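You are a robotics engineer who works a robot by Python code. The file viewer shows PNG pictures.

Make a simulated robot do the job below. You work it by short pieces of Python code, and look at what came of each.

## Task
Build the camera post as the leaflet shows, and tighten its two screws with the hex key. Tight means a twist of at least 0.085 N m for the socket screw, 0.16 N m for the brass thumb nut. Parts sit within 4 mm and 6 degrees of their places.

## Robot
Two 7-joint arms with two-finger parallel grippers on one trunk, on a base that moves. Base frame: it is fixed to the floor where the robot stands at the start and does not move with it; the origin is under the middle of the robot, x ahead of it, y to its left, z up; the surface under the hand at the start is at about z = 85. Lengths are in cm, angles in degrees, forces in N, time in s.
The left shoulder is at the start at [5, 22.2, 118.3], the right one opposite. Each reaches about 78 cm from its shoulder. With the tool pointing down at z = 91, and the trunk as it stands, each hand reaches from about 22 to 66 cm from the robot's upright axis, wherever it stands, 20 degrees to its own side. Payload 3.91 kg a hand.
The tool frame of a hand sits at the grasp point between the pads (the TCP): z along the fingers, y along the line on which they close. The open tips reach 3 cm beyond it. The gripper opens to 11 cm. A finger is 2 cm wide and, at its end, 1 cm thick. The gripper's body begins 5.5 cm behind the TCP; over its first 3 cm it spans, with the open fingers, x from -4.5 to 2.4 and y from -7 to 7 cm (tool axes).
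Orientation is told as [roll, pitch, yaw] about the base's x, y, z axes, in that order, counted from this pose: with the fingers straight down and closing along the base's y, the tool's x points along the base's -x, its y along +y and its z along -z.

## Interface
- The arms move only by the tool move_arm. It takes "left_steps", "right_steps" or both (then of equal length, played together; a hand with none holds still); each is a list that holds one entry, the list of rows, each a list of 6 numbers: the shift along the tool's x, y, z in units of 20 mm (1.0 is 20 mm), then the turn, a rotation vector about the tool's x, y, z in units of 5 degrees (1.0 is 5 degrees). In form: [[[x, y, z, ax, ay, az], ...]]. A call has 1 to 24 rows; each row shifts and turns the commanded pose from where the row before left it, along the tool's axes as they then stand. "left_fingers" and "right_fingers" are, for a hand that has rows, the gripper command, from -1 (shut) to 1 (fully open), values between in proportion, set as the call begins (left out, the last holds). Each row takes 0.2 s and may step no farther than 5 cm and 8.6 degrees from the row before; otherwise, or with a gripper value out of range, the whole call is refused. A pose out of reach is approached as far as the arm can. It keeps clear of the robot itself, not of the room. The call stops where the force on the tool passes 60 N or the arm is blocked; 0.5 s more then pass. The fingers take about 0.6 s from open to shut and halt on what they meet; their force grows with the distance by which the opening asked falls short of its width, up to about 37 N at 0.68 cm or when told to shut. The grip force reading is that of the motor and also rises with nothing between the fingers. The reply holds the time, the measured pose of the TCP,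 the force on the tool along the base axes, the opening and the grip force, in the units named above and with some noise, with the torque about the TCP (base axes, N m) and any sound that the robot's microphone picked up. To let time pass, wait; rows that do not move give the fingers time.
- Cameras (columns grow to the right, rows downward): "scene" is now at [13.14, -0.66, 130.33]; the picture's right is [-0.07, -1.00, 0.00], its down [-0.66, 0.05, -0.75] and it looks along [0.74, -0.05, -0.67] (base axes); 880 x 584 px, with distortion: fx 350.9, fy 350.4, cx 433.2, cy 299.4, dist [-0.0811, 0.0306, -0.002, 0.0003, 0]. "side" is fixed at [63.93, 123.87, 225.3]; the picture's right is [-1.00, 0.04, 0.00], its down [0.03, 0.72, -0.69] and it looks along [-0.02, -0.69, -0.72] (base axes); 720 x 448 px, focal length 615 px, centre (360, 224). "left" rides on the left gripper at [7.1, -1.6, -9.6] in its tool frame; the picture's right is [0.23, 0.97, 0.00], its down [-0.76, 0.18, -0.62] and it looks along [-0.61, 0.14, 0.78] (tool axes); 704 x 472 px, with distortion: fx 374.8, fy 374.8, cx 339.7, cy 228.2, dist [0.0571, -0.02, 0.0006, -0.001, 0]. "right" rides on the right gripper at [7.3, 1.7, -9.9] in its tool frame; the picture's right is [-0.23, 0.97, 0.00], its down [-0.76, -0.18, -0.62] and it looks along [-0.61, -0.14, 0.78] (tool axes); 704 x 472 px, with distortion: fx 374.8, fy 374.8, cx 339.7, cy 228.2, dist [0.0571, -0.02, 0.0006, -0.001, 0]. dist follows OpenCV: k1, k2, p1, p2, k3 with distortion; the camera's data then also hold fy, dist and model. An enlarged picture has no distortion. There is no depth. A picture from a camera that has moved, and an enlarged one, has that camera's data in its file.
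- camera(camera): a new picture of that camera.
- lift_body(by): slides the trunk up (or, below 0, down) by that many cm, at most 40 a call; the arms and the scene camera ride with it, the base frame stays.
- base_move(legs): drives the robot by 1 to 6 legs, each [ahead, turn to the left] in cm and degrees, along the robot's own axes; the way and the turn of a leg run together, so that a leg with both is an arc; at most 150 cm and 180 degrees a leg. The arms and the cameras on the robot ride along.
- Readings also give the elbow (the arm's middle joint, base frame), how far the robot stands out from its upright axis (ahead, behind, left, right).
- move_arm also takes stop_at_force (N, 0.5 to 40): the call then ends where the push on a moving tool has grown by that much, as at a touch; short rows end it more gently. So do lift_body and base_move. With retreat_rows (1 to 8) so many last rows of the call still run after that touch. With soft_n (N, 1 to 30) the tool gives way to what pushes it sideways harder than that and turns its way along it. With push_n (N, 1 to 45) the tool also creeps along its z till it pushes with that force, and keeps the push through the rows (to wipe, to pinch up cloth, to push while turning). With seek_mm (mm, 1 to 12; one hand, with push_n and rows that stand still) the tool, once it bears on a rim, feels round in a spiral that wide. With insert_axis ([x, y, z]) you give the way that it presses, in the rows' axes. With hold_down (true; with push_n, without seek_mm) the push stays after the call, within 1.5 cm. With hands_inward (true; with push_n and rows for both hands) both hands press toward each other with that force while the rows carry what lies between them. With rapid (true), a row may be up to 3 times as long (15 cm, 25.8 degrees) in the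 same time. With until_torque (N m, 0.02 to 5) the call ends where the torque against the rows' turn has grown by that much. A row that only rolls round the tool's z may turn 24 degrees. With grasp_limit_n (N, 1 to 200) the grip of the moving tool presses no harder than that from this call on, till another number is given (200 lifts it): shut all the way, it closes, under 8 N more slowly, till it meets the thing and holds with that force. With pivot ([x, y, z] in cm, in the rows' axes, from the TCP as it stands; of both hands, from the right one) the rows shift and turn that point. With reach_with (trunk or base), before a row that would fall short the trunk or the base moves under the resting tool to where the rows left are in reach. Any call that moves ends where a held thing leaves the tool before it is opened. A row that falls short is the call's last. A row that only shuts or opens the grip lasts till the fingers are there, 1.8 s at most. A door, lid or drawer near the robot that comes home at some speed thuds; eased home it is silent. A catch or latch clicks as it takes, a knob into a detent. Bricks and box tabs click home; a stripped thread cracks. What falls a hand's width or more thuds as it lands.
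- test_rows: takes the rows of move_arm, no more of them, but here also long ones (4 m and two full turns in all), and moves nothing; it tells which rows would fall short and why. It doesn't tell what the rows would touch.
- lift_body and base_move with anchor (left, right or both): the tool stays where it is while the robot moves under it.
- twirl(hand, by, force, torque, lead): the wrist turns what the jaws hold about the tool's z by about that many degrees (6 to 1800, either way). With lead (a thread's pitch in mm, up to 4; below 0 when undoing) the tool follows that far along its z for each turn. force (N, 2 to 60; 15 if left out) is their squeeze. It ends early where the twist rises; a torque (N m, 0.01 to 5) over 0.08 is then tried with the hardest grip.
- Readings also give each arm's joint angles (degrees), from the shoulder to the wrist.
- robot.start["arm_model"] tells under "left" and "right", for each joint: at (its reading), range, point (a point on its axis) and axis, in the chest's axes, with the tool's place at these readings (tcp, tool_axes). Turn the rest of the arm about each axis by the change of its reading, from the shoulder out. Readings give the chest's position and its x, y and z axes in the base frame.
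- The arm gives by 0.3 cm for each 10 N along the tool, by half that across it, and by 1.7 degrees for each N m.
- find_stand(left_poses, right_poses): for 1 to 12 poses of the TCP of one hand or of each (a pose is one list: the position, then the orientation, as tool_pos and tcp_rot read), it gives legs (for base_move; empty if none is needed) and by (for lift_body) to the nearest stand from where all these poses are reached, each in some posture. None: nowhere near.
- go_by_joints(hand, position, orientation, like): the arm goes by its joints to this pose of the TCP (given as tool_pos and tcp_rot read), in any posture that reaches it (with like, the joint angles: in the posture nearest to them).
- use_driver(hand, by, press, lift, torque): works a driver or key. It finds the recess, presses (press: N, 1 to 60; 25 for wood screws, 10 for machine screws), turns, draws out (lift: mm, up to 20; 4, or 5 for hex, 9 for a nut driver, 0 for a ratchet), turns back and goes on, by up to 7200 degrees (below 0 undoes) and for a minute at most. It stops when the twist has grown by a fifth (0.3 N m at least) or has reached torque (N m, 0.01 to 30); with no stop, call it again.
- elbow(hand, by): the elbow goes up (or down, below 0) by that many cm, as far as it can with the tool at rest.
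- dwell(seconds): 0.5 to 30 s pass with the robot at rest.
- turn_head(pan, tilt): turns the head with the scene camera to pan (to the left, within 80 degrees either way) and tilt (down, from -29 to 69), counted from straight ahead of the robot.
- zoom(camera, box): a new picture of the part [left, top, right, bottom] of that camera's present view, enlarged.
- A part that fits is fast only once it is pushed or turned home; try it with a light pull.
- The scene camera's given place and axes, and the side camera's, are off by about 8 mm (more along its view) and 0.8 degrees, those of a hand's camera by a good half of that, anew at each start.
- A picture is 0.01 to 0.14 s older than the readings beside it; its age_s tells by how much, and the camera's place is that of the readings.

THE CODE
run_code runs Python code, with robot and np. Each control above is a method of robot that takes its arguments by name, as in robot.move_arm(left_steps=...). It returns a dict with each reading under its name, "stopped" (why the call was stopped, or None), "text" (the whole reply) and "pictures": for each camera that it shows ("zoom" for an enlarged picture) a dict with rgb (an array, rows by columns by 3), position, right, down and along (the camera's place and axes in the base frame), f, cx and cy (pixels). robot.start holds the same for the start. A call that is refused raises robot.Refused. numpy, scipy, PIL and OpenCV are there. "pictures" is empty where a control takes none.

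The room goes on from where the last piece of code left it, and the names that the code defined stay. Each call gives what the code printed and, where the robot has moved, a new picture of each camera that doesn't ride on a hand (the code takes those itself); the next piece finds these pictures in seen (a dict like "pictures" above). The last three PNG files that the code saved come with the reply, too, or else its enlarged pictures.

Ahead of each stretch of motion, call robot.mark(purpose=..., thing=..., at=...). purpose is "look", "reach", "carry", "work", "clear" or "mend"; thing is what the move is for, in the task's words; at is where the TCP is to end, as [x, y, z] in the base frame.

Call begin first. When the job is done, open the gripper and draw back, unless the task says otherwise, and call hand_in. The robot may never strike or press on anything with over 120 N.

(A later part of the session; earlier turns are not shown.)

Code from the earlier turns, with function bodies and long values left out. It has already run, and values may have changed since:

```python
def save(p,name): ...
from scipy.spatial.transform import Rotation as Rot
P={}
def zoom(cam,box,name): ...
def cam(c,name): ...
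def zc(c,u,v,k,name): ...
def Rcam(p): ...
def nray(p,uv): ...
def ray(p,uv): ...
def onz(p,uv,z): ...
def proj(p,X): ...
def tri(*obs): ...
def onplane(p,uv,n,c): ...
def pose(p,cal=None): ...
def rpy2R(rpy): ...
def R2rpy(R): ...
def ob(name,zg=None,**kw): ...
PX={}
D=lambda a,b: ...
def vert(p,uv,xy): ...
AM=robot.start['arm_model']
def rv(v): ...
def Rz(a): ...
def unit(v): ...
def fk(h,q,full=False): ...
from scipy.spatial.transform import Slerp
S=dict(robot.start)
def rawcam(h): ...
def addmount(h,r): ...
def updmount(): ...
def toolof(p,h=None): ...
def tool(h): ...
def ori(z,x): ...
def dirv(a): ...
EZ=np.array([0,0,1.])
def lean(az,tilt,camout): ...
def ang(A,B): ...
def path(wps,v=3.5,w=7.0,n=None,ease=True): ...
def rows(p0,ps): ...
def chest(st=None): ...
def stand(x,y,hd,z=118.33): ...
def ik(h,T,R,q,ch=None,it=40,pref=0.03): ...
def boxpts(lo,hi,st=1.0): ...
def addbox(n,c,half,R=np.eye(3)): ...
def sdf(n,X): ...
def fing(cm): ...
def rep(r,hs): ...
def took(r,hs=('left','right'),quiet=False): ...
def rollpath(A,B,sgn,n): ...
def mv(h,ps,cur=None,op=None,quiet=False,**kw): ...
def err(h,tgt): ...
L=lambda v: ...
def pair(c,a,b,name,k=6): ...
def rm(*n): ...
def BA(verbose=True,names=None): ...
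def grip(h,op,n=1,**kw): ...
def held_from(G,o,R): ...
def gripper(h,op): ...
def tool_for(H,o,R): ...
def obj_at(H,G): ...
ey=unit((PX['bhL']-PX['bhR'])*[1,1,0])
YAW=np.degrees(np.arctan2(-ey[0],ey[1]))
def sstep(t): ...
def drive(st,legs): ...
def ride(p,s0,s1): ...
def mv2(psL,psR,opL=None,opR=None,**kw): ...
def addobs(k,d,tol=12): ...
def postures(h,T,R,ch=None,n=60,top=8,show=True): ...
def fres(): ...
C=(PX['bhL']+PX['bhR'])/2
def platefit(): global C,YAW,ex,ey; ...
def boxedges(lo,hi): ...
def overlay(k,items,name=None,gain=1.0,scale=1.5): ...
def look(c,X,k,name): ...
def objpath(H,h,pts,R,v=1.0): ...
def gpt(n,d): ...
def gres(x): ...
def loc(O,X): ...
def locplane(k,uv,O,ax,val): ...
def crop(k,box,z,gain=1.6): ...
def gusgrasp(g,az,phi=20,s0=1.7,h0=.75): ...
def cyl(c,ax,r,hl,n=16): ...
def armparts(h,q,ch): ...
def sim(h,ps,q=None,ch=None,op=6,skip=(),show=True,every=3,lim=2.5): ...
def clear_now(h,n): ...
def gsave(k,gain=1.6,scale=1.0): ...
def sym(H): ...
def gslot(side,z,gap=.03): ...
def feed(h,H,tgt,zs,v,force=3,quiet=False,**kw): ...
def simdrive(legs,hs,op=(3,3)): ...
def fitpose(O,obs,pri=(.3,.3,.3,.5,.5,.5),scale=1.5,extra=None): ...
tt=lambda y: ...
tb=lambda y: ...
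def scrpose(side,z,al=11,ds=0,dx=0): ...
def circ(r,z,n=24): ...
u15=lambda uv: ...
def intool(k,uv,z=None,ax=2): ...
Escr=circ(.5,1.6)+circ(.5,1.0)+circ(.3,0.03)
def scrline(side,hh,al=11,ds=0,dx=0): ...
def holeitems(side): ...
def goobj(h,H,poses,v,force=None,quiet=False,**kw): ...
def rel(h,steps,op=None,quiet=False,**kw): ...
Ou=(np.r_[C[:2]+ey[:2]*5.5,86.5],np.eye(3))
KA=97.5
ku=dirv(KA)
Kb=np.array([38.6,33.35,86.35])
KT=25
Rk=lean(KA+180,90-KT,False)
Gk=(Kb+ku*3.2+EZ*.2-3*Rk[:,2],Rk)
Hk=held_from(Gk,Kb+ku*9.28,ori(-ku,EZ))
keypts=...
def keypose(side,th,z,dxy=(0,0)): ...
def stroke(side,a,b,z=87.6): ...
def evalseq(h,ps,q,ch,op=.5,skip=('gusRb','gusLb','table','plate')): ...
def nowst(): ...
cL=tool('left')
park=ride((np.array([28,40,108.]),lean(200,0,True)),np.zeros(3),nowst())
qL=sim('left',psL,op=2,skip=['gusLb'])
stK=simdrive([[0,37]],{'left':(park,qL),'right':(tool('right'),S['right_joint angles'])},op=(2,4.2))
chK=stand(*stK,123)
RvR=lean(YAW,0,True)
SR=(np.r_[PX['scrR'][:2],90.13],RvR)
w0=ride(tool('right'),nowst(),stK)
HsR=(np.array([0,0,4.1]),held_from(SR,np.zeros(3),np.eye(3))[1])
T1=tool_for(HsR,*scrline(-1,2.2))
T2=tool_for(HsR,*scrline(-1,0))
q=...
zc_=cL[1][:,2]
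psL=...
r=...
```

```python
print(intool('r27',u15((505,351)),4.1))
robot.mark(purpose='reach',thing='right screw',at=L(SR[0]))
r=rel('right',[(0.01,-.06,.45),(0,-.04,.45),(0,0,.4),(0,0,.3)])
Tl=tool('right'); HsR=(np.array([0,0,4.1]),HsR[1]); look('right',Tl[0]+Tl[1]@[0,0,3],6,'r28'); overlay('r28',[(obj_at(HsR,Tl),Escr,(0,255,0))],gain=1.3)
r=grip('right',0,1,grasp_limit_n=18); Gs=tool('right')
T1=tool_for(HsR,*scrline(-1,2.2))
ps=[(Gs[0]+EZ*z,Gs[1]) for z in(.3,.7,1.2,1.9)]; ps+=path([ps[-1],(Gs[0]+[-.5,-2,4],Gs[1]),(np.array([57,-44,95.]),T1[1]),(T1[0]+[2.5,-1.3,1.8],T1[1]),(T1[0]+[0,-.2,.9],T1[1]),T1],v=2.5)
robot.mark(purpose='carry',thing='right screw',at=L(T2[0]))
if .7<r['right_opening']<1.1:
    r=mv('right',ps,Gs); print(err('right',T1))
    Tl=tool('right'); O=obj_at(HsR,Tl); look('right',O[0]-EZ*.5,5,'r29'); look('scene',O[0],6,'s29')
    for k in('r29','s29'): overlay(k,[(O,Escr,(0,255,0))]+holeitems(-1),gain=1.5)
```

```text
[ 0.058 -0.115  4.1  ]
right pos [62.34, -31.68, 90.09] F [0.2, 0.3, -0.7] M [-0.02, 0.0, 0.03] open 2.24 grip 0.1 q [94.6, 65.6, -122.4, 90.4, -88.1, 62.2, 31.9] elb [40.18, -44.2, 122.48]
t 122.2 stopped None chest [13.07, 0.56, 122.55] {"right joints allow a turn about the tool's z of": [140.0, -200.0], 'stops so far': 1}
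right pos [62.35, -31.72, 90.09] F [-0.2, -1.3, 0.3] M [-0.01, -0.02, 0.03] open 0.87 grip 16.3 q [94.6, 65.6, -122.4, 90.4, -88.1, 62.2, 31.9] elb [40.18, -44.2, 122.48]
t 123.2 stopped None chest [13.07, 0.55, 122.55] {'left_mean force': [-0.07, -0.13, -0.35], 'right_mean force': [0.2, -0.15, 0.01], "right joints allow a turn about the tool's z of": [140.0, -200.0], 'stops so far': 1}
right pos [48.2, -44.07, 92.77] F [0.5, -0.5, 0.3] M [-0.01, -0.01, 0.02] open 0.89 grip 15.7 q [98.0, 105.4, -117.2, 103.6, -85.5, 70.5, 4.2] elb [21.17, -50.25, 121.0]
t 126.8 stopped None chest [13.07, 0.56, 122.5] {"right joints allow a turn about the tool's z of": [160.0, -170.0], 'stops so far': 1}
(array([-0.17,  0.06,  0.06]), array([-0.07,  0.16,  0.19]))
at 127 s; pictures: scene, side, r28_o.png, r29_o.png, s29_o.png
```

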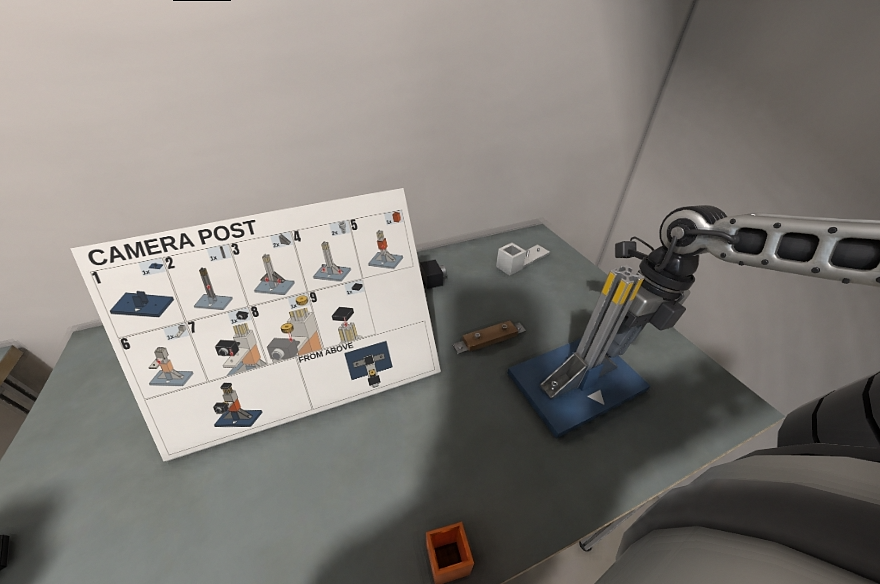

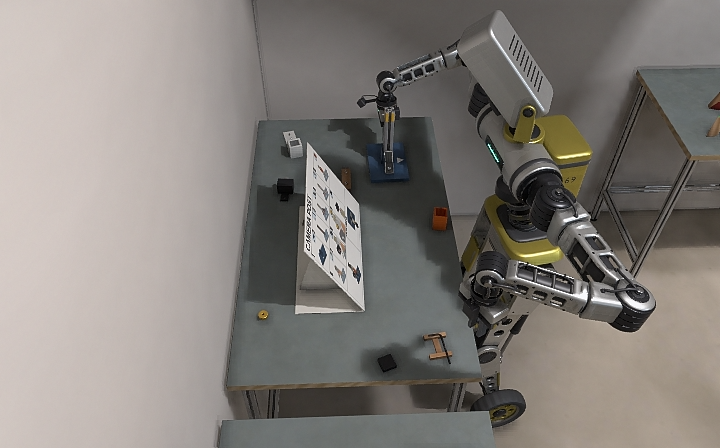

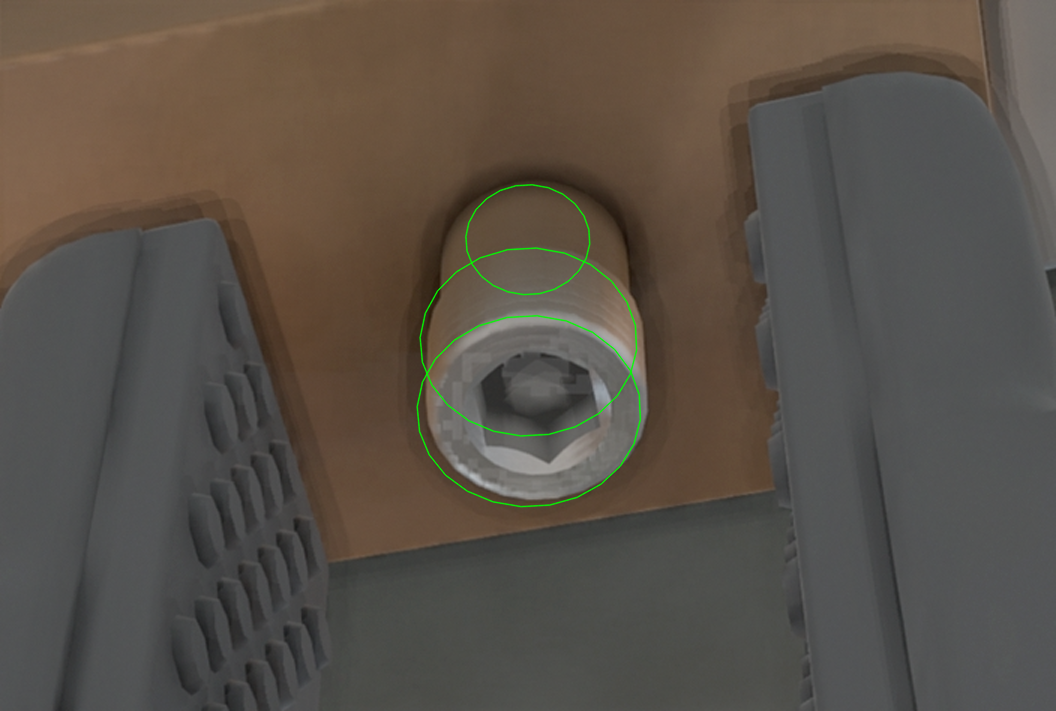

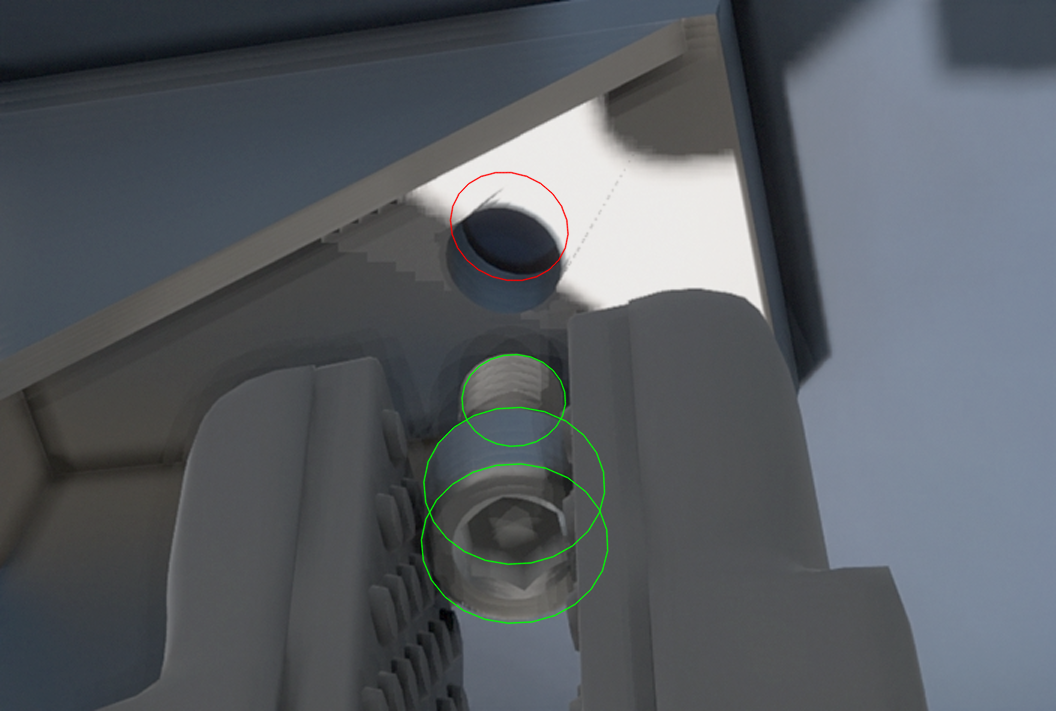

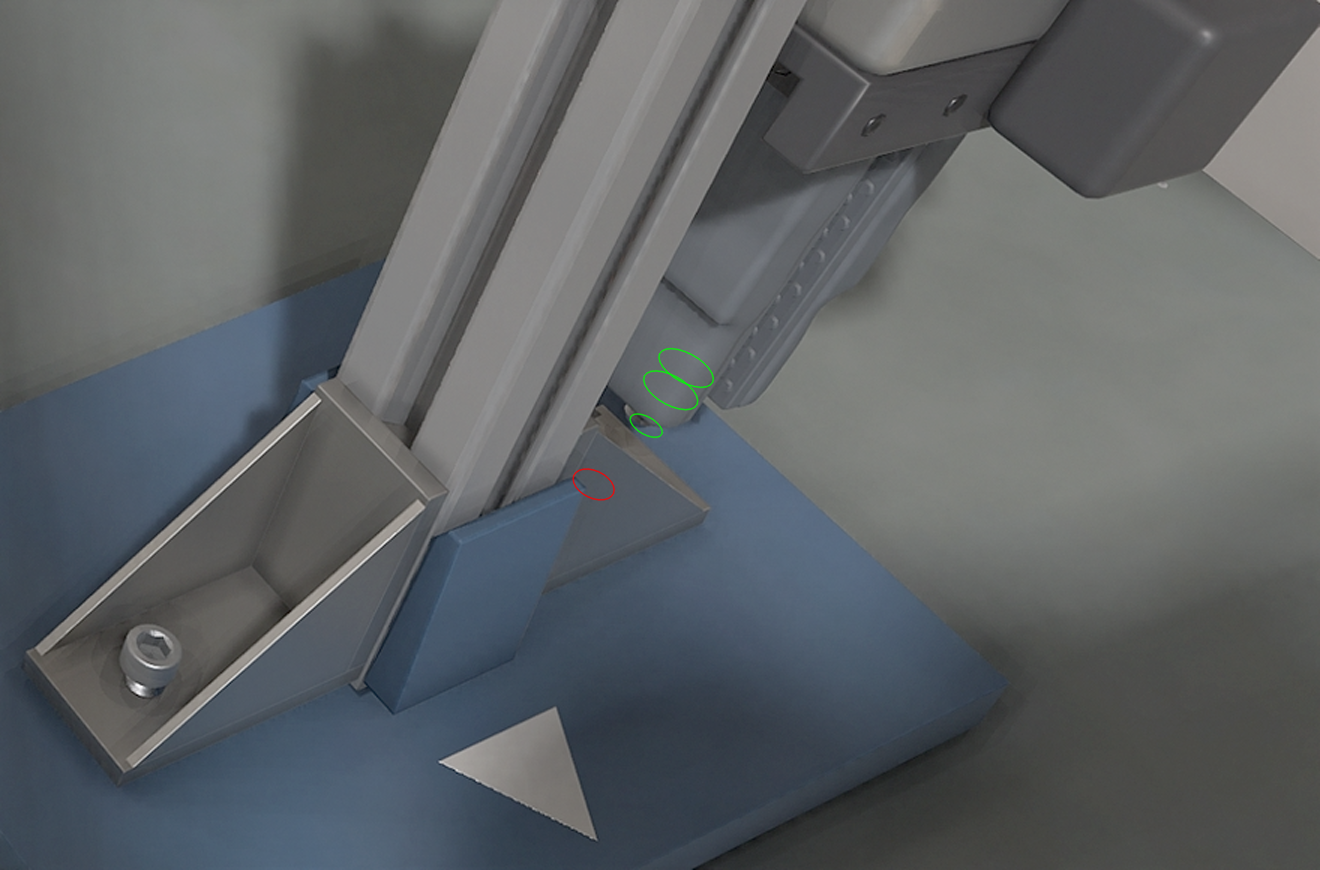

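```python
hp=intool('r29',u15((505,258)),5.9); print(hp, Tl[1].T@(-ey))
d=np.array([hp[0],hp[1]+.03,0])
r=rel('right',[d*.5+[0,0,.15],d*.5+[0,0,.2]]+[(0,0,.22)]*5,stop_at_force=3)
Tl=tool('right'); O=obj_at(HsR,Tl); print(O[0]); look('right',O[0],6,'r30'); overlay('r30',[(O,Escr,(0,255,0))]+holeitems(-1),gain=1.5)
```

```text
[ 0.007 -0.046  5.9  ] [-0.003  0.982 -0.19 ]
right pos [48.2, -43.61, 91.33] F [-0.4, 0.0, -0.1] M [-0.01, -0.01, 0.0] open 0.89 grip 16.1 q [96.7, 103.8, -119.4, 102.7, -85.3, 66.9, 4.2] elb [21.63, -50.45, 120.95]
t 128.7 stopped None chest [13.07, 0.56, 122.5] {"right joints allow a turn about the tool's z of": [160.0, -170.0], 'stops so far': 1}
[ 48.165 -43.088  87.141]
at 129 s; pictures: scene, side, r30_o.png
```

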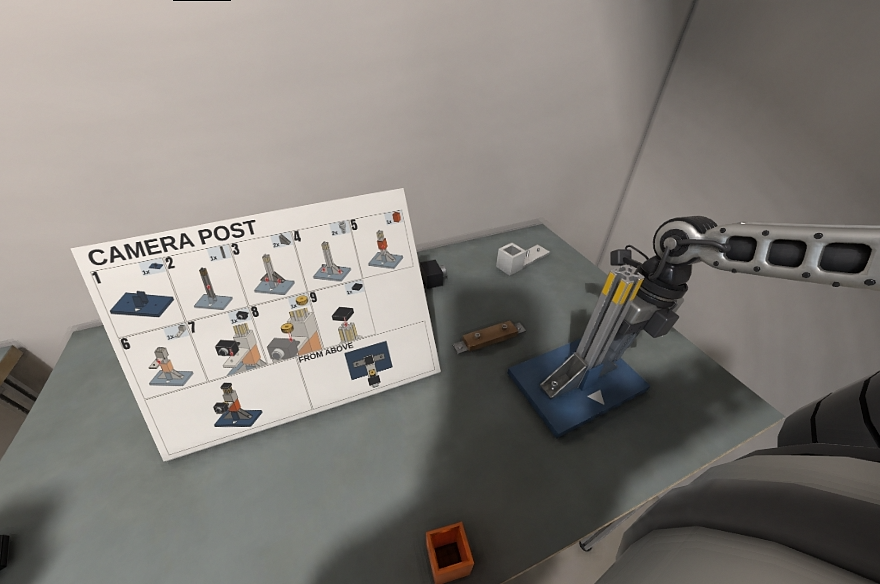

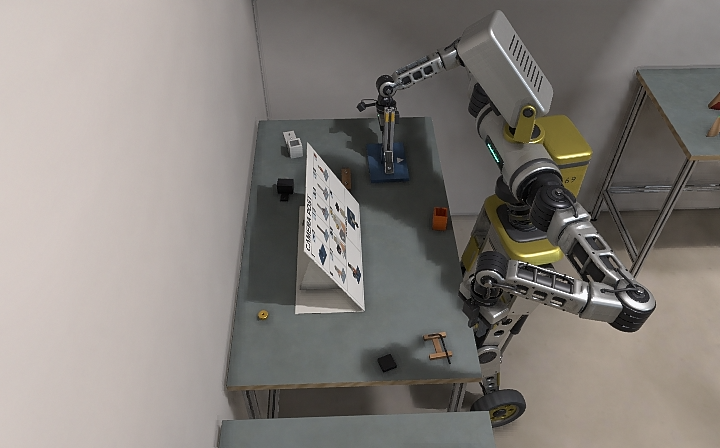

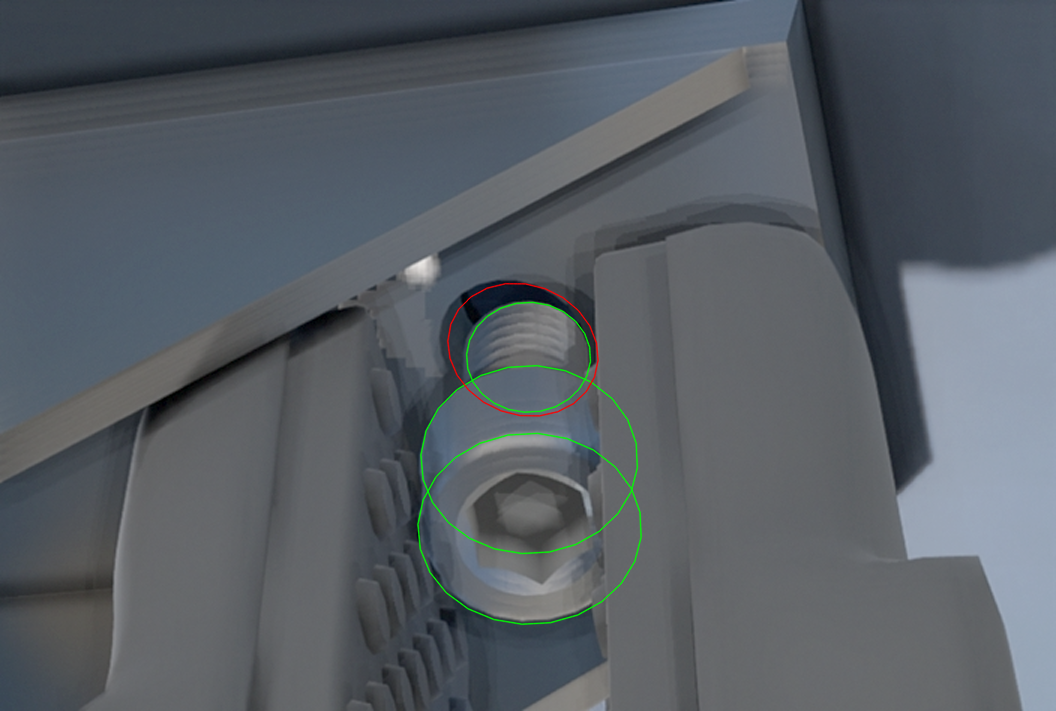

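```python
z0=S['right_tool_pos'][2]
r=rel('right',[(-.06,0,.04)]+[(0,0,.08)]*13,stop_at_force=2.5)
O=obj_at(HsR,tool('right')); print(O[0],S['right_tool_pos'][2]-z0)
look('right',O[0]+EZ*.8,6,'r31'); overlay('r31',[(O,Escr,(0,255,0))]+holeitems(-1),gain=1.5)
```

```text
right pos [48.19, -43.46, 90.5] F [0.5, 1.1, -0.6] M [0.04, 0.0, -0.01] open 0.9 grip 17.5 q [96.0, 103.1, -120.4, 102.7, -85.3, 65.1, 4.5] elb [22.52, -50.41, 121.1]
t 131.6 stopped stopped in row 12 (right hand): the force on the tool changed by as much as was asked; the commanded pose now lies on the row's line, as far along as the tool got chest [13.07, 0.59, 122.5] {"right joints allow a turn about the tool's z of": [160.0, -170.0], 'stops so far': 1, 'stopped in row 12 (right hand)': "the force on the tool changed by as much as was asked; the commanded pose now lies on the row's line, as far along as the tool got"}
[ 48.086 -42.667  86.574] -0.8299999999999983
at 132 s; pictures: scene, side, r31_o.png
```

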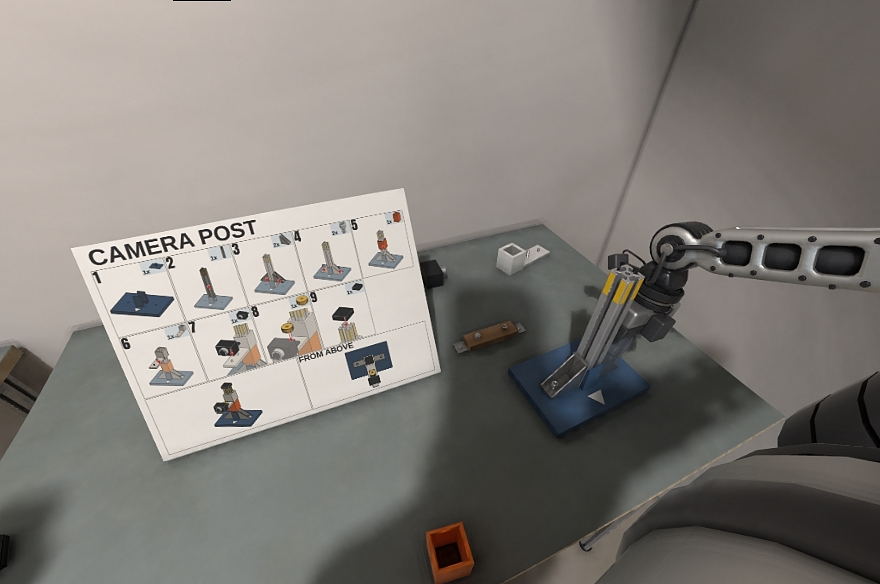

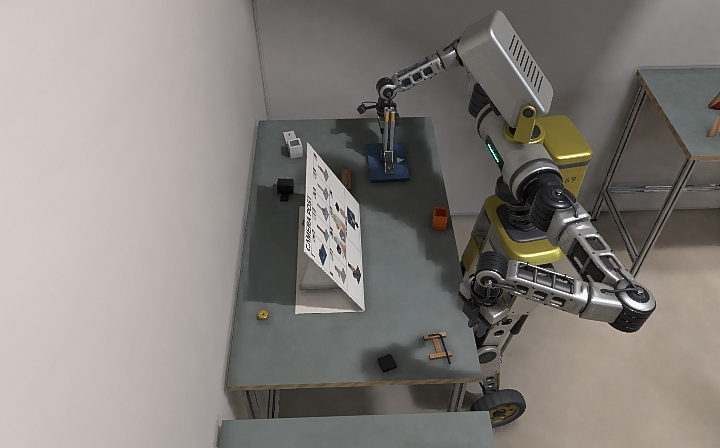

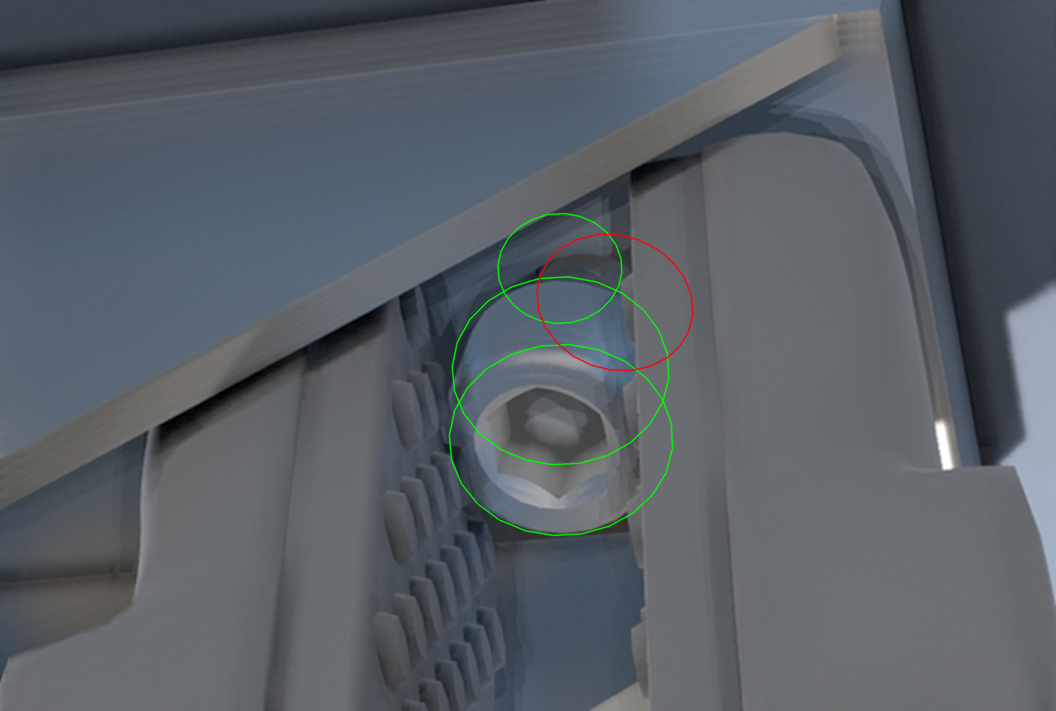

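```python
robot.mark(purpose='clear',thing='right screw',at=L(tool('right')[0]+[0,-1,5]))
r=grip('right',2.0)
OuR=(np.r_[C[:2]-ey[:2]*5.5,86.5],np.eye(3))
look('right',OuR[0]+EZ*1.0,6,'r32'); overlay('r32',[(OuR,Escr,(0,255,0))]+holeitems(-1),gain=1.5)
cR=tool('right'); zc_=cR[1][:,2]
addbox('bar1',[40.15,33.55,85.55],[3,.58,.55],Rz(7.8)); addbox('bar2',[39.3,39.45,85.55],[3,.58,.55],Rz(7.8)); addbox('xbar',[39.65,36.5,85.22],[.78,2.5,.23],Rz(7.8))
aK=(Gk[0]+[0.2,-1.5,3.5],Rk); sl=Slerp([0,1],Rot.from_matrix([RvR,Rk])); SLk=lambda t:sl(t).as_matrix()
def tokey():
    p0=[(cR[0]-zc_*d,cR[1]) for d in(.5,1.3,2.5)]
    return p0+path([p0[-1],(cR[0]-zc_*4.5+[1,0,0],cR[1]),(np.array([56.5,-44,97.]),RvR),(np.array([58,-30,98.]),SLk(.05)),(np.array([53,-8,98.]),SLk(.35)),(np.array([44,17,96.]),SLk(.8)),aK],v=4.3,w=8)
ps=tokey(); print(len(ps))
for zch in(122.5,115):
    print(zch); q=sim('right',ps+path([aK,Gk],v=1),ch=stand(*nowst(),zch),op=1.6,skip=['gusRb','gusR'],lim=3.5,every=3)
print(robot.test_rows(right_steps=[rows(cR,ps[2::2]+[aK,Gk])])['text'])
```

```text
right pos [48.04, -43.67, 90.59] F [-0.4, 0.3, -0.1] M [0.01, 0.04, 0.02] open 1.99 grip 0.0 q [96.0, 103.3, -120.4, 102.5, -85.2, 65.2, 4.1] elb [21.93, -50.72, 120.93]
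t 132.2 stopped None chest [13.07, 0.57, 122.5] {'left_mean force': [0.18, -0.19, -0.48], 'right_mean force': [0.59, 1.17, -0.01], "right joints allow a turn about the tool's z of": [160.0, -170.0], 'stops so far': 1}
28
122.5
0 [ 48.1 -43.9  91.1] [  96.  104. -120.  102.  -85.   67.    3.] elb [ 22. -50. 121.] err 0.00
3 [ 48.9 -44.7  94.8] [  98.  105. -113.  102.  -84.   75.    3.] elb [ 21. -50. 121.] err 0.00
6 [ 57.1 -42.2  97.4] [  99.   89. -111.   97.  -91.   78.   15.] elb [ 30. -49. 122.] err 0.00
9 [ 58.  -29.2  98. ] [  99.   78. -111.  110.  -92.   74.   34.] elb [ 35. -47. 123.] err 0.00
12 [ 56.  -17.9  98. ] [  96.   71. -110.  121.  -96.   61.   41.] elb [ 38. -46. 123.] err 0.00
15 [52.7 -6.8 98. ] [  92.   59. -109.  129. -109.   50.   51.] elb [ 43. -42. 122.] err 0.00
18 [48.9  4.  97.5] [  84.   44. -107.  129. -129.   41.   58.] elb [ 47. -36. 119.] err 0.00
21 [44.9 14.6 96.3] [  74.   27. -105.  120. -147.   34.   57.] elb [ 50. -28. 114.] err 0.00
24 [41.2 25.1 94. ] [  65.   10. -103.  102. -153.   24.   46.] elb [ 49. -19. 110.] err 0.00
27 [38.7 32.3 91.3] [  61.   -4. -105.   83. -151.   12.   35.] elb [ 46. -12. 108.] err 0.00
30 [38.6 33.1 89.4] [  58.   -6. -105.   77. -148.   10.   30.] elb [ 45. -11. 106.] err 0.00
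33 [38.5 33.8 87.8] [  56.   -8. -106.   73. -146.    8.   26.] elb [ 44. -10. 106.] err 0.00
close: {('body', 'post'): (0.54, 0), ('fing', 'table'): (0.64, 33), ('fing', 'plate'): (1.26, 0), ('fing', 'upr'): (2.54, 0), ('fing', 'post'): (2.54, 0), ('block', 'post'): (3.35, 6), ('fing', 'bar1'): (0.55, 33), ('fing', 'xbar'): (0.19, 33), ('block', 'table'): (1.4, 33), ('fing', 'bar2'): (2.15, 33), ('body', 'table'): (2.97, 33)} joint margin (11, 5, 24)
115
0 [ 48.1 -43.9  91.1] [ 100.  108. -107.  107.  -84.   83.    6.] elb [ 20. -50. 113.] err 0.00
3 [ 48.9 -44.7  94.8] [ 102.  107. -102.  105.  -82.   90.    6.] elb [ 20. -50. 113.] err 0.00
6 [ 57.1 -42.2  97.4] [ 102.   90. -100.   98.  -89.   92.   15.] elb [ 29. -49. 115.] err 0.00
9 [ 58.  -29.2  98. ] [ 102.   80. -100.  111.  -86.   87.   34.] elb [ 34. -48. 116.] err 0.00
12 [ 56.  -17.9  98. ] [100.  73. -99. 123. -87.  74.  40.] elb [ 37. -46. 117.] err 0.00
15 [52.7 -6.8 98. ] [ 97.  61. -98. 131. -96.  61.  48.] elb [ 42. -42. 117.] err 0.00
18 [48.9  4.  97.5] [  91.   46.  -98.  133. -113.   48.   53.] elb [ 47. -36. 115.] err 0.00
21 [44.9 14.6 96.3] [  83.   28.  -98.  126. -133.   40.   54.] elb [ 50. -28. 111.] err 0.00
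24 [41.2 25.1 94. ] [  75.   10.  -99.  110. -143.   30.   47.] elb [ 51. -19. 107.] err 0.00
27 [38.7 32.3 91.3] [  71.   -3. -103.   92. -145.   19.   39.] elb [ 49. -12. 105.] err 0.00
30 [38.6 33.1 89.4] [  68.   -5. -103.   88. -145.   18.   37.] elb [ 48. -11. 103.] err 0.00
33 [38.5 33.8 87.8] [  65.   -6. -103.   85. -145.   16.   34.] elb [ 47. -11. 102.] err 0.00
close: {('body', 'post'): (0.54, 0), ('fing', 'table'): (0.64, 33), ('fing', 'plate'): (1.26, 0), ('fing', 'upr'): (2.54, 0), ('fing', 'post'): (2.54, 0), ('block', 'post'): (3.35, 6), ('fore', 'post'): (1.69, 19), ('upper', 'post'): (1.49, 19), ('elbow', 'post'): (0.79, 19), ('fing', 'bar1'): (0.55, 33), ('fing', 'xbar'): (0.19, 33), ('block', 'table'): (1.4, 33), ('fing', 'bar2'): (2.15, 33), ('body', 'table'): (2.97, 33)} joint margin (11, 4, 17)
every row is in reach
at 132 s; pictures: scene, side, r32_o.png
```

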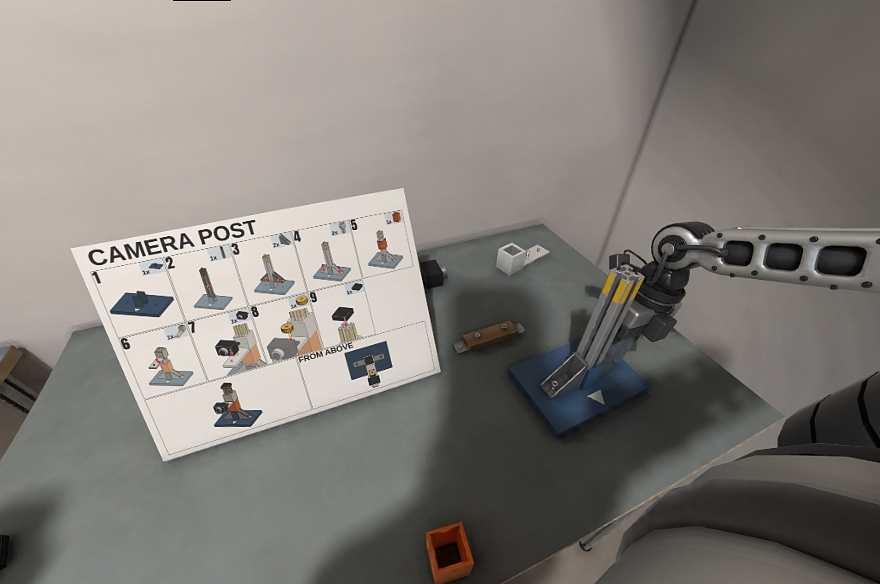

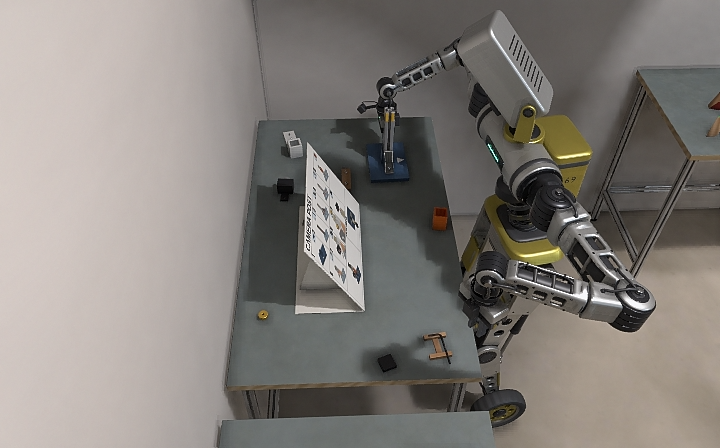

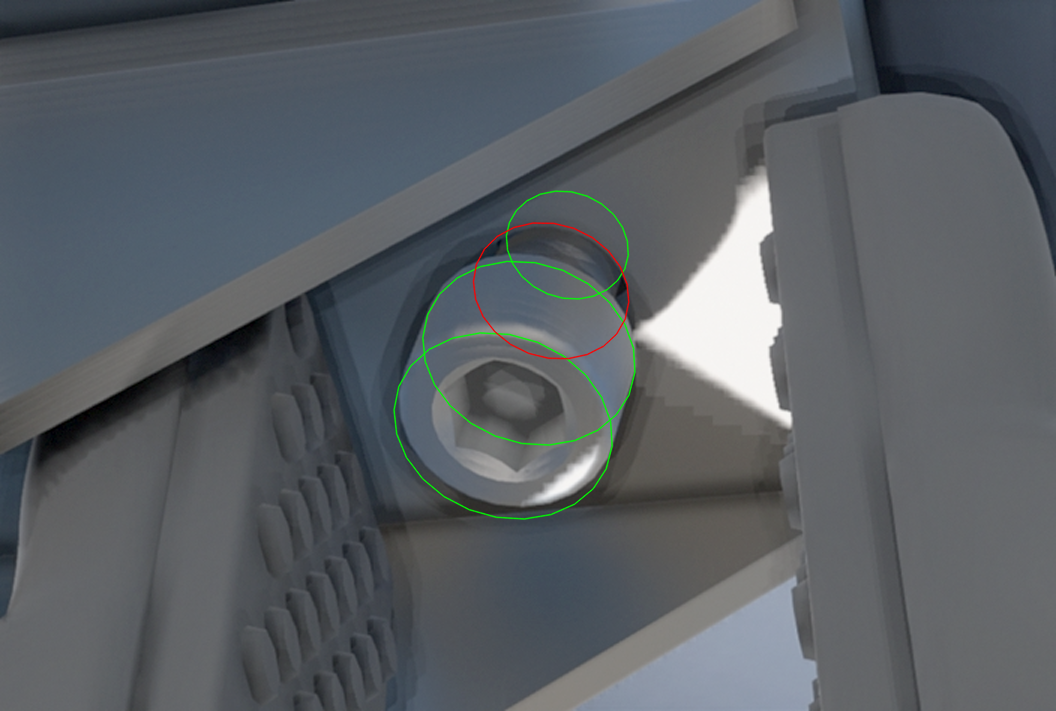

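```python
p0=[(cR[0]-zc_*d,cR[1]) for d in(.5,1.3,2.5)]
aK=(Gk[0]+[0.05,-.4,2.2],Rk)
ps=p0+path([p0[-1],(cR[0]-zc_*4.5+[1,0,0],cR[1]),(np.array([57,-44,98.]),RvR),(np.array([58,-30,101.]),SLk(.05)),(np.array([53,-8,102.]),SLk(.35)),(np.array([44,17,98.5]),SLk(.8)),aK],v=4.3,w=8)
q=sim('right',ps,op=2,skip=['gusRb','gusR','plate'],lim=5,show=False); print(len(ps))
r=mv('right',ps[:8],cR,quiet=True); print(clear_now('right','post'))
robot.mark(purpose='reach',thing='hex key',at=L(Gk[0]))
r=mv('right',ps[8:],ps[7],op=1.7); print(err('right',aK))
Ek=[(np.array([0,0,0.]),np.array([0,0,9.28])),(np.array([0,0,9.28]),keypts[-1]*[1,1,0]+[0,0,9.28])]+circ(.29,0,6)
K0=(Kb+ku*9.28,ori(-ku,EZ))
look('right',Kb+ku*5,2,'r33'); overlay('r33',[(K0,Ek,(0,255,0))],gain=1.4); look('side',Kb+ku*3,6,'d33'); overlay('d33',[(K0,Ek,(0,255,0))],gain=1.4,scale=2)
```

```text
close: {('drum', 'post'): (4.24, 0), ('body', 'post'): (0.54, 0), ('block', 'post'): (3.56, 7), ('ring', 'post'): (3.68, 0), ('fing', 'table'): (2.72, 0), ('fing', 'upr'): (2.35, 0), ('fing', 'post'): (2.35, 0), ('fing', 'bar1'): (2.34, 28), ('fing', 'xbar'): (2.39, 28), ('block', 'table'): (3.6, 28), ('fing', 'bar2'): (3.46, 28)} joint margin (11, 5, 26)
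29
8.323386019638836
right pos [38.95, 33.69, 89.76] F [-0.5, 1.0, 0.1] M [0.02, 0.01, 0.0] open 1.71 grip 0.1 q [58.6, -7.6, -105.3, 76.0, -144.4, 10.2, 27.2] elb [45.2, -10.57, 106.67]
t 138.8 stopped None chest [13.22, 0.4, 122.4] {"right joints allow a turn about the tool's z of": [120.0, -220.0], 'stops so far': 1}
(array([ 0.44,  0.28, -0.24]), array([-0.44, -0.18,  0.01]))
at 139 s; pictures: scene, side, r33_o.png, d33_o.png
```

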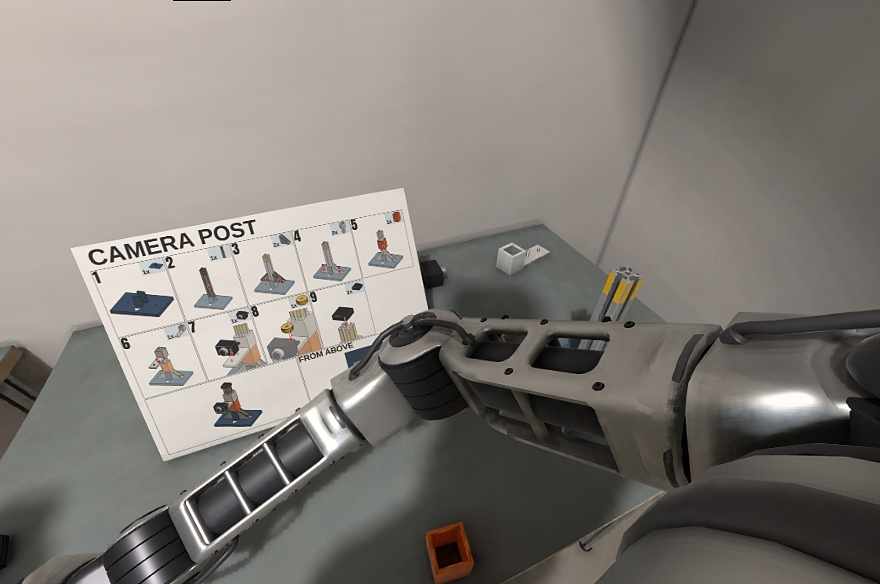

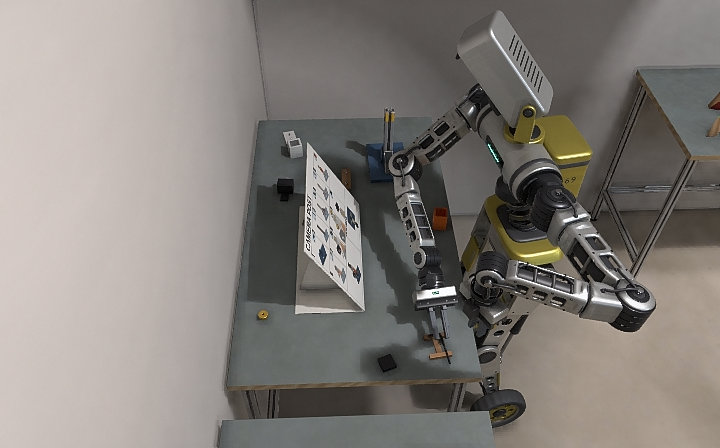

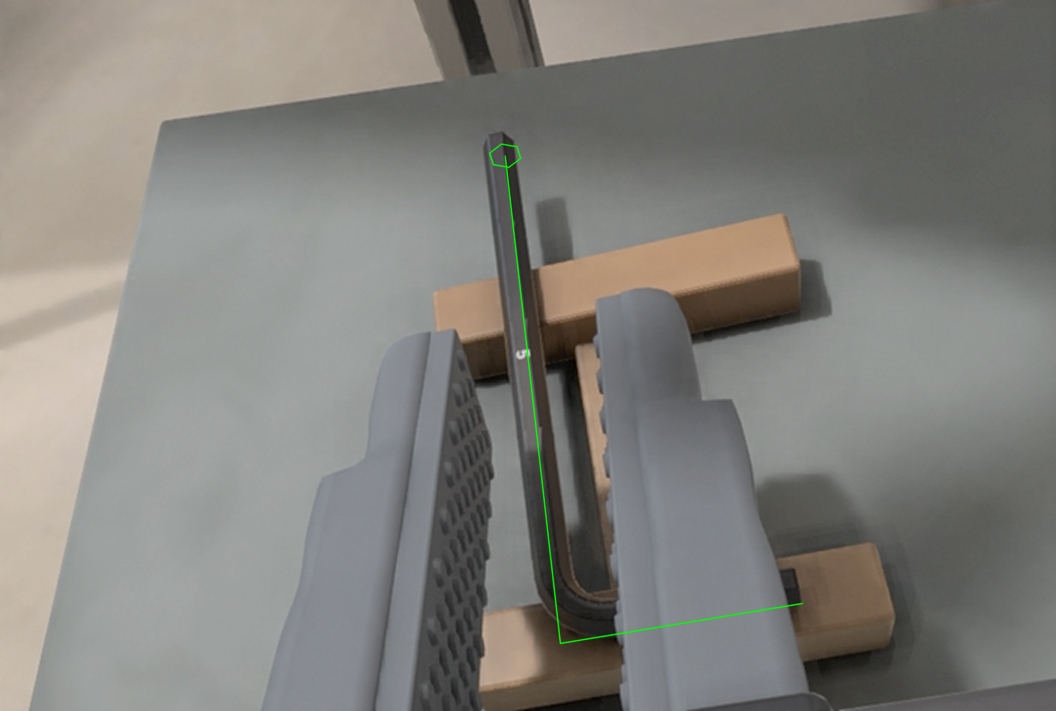

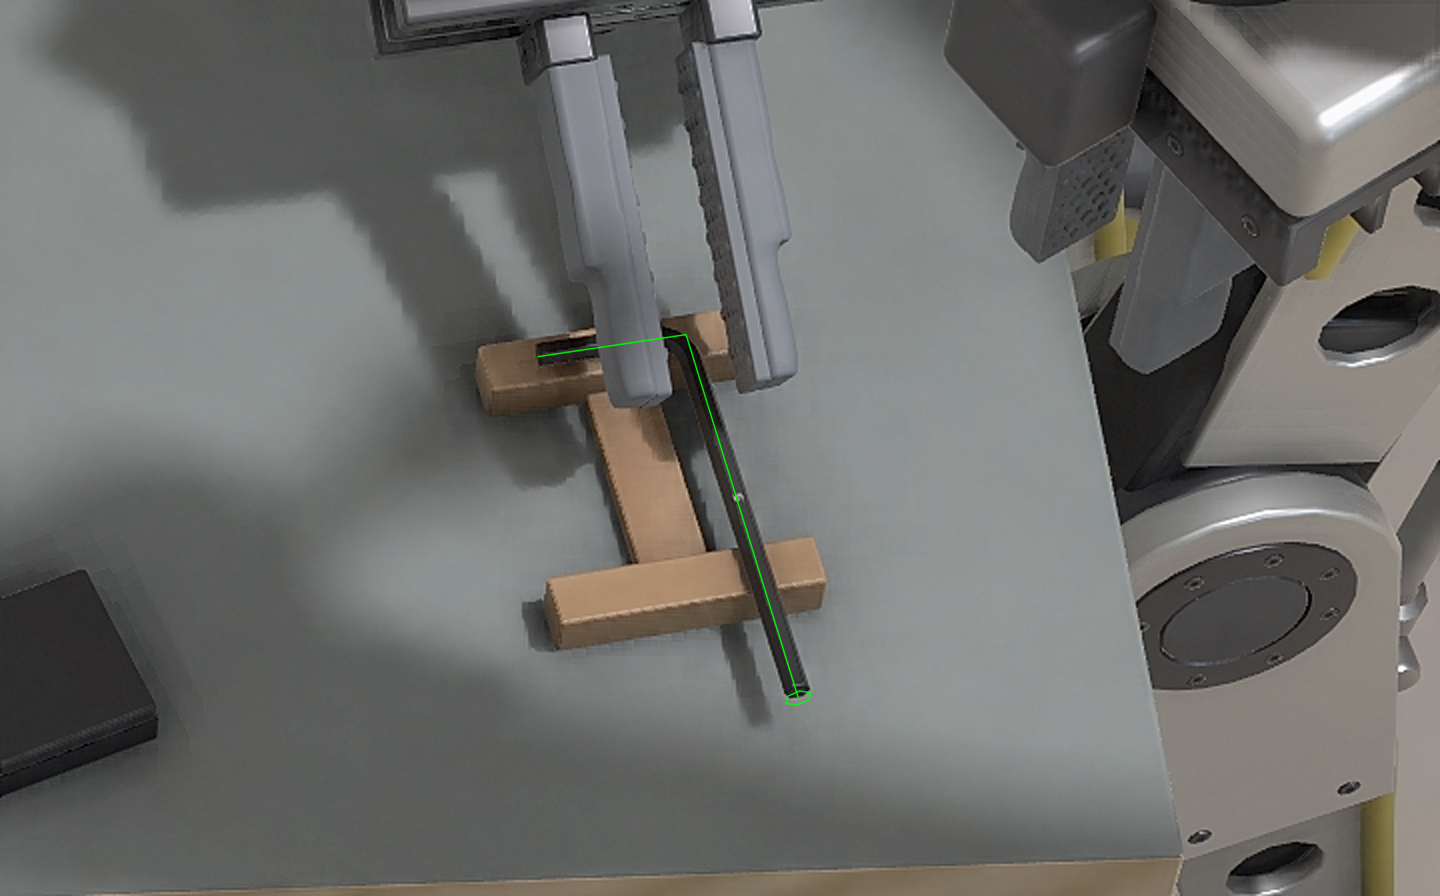

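```python
zk=86.45; a=onz(P['r33'],u15((499,145)),zk); b=onz(P['r33'],u15((549,560)),zk); c=onz(P['r33'],u15((797,590)),zk); ku=unit(a-b); Kb=b+ku*((c-b)@ku); KA=np.degrees(np.arctan2(ku[1],ku[0])); print(a,b,c,Kb,KA,np.linalg.norm(a-Kb))
print('bar2 top',[onz(P['r33'],u15(uv),86.2).round(2) for uv in[(433,292),(786,213),(800,260)]],'bottom',onz(P['r33'],u15((800,309)),85),'xbar',onz(P['r33'],u15((577,347)),85.5))
print(tri((P['r33'],u15((786,213))),(P['d33'],(560/2,622/2))),tri((P['r33'],u15((433,292))),(P['d33'],(825/2,579/2))))
Rk=lean(KA+180,90-KT,False); Gk=(Kb+ku*3.2+EZ*.18-3*Rk[:,2],Rk); K0=(Kb+ku*9.25,ori(-ku,EZ))
cR=tool('right'); r=mv('right',path([cR,(Gk[0]+EZ*1.0,Rk),Gk],v=.3,ease=False),cR,stop_at_force=3); print(err('right',Gk))
look('right',Kb+ku*4.5,1.7,'r34'); overlay('r34',[(K0,Ek,(0,255,0))],gain=1.4); look('side',Kb+ku*3,6,'d34'); overlay('d34',[(K0,Ek,(0,255,0))],gain=1.4,scale=2)
```

```text
[37.3   42.713 86.45 ] [38.428 34.596 86.45 ] [41.91  33.949 86.45 ] [38.582 33.486 86.45 ] 97.91039361090874 9.315107099904953
bar2 top [array([36.21, 39.83, 86.2 ]), array([42.17, 40.69, 86.2 ]), array([42.33, 39.71, 86.2 ])] bottom [42.324 39.623 85.   ] xbar [38.605 38.92  85.5  ]
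(array([42.201, 40.539, 86.367]), [0.042, 0.042]) (array([36.333, 39.692, 86.369]), [0.057, 0.057])
right pos [38.46, 33.78, 87.68] F [0.3, 0.5, 0.4] M [-0.01, 0.02, 0.01] open 1.71 grip 0.1 q [54.7, -8.5, -104.8, 72.1, -139.5, 8.2, 18.2] elb [43.81, -9.98, 105.56]
t 140.6 stopped None chest [13.21, 0.39, 122.44] {"right joints allow a turn about the tool's z of": [120.0, -220.0], 'stops so far': 1}
(array([-0.09, -0.07, -0.19]), array([-0.08, -0.42, -0.02]))
at 141 s; pictures: scene, side, r34_o.png, d34_o.png
```

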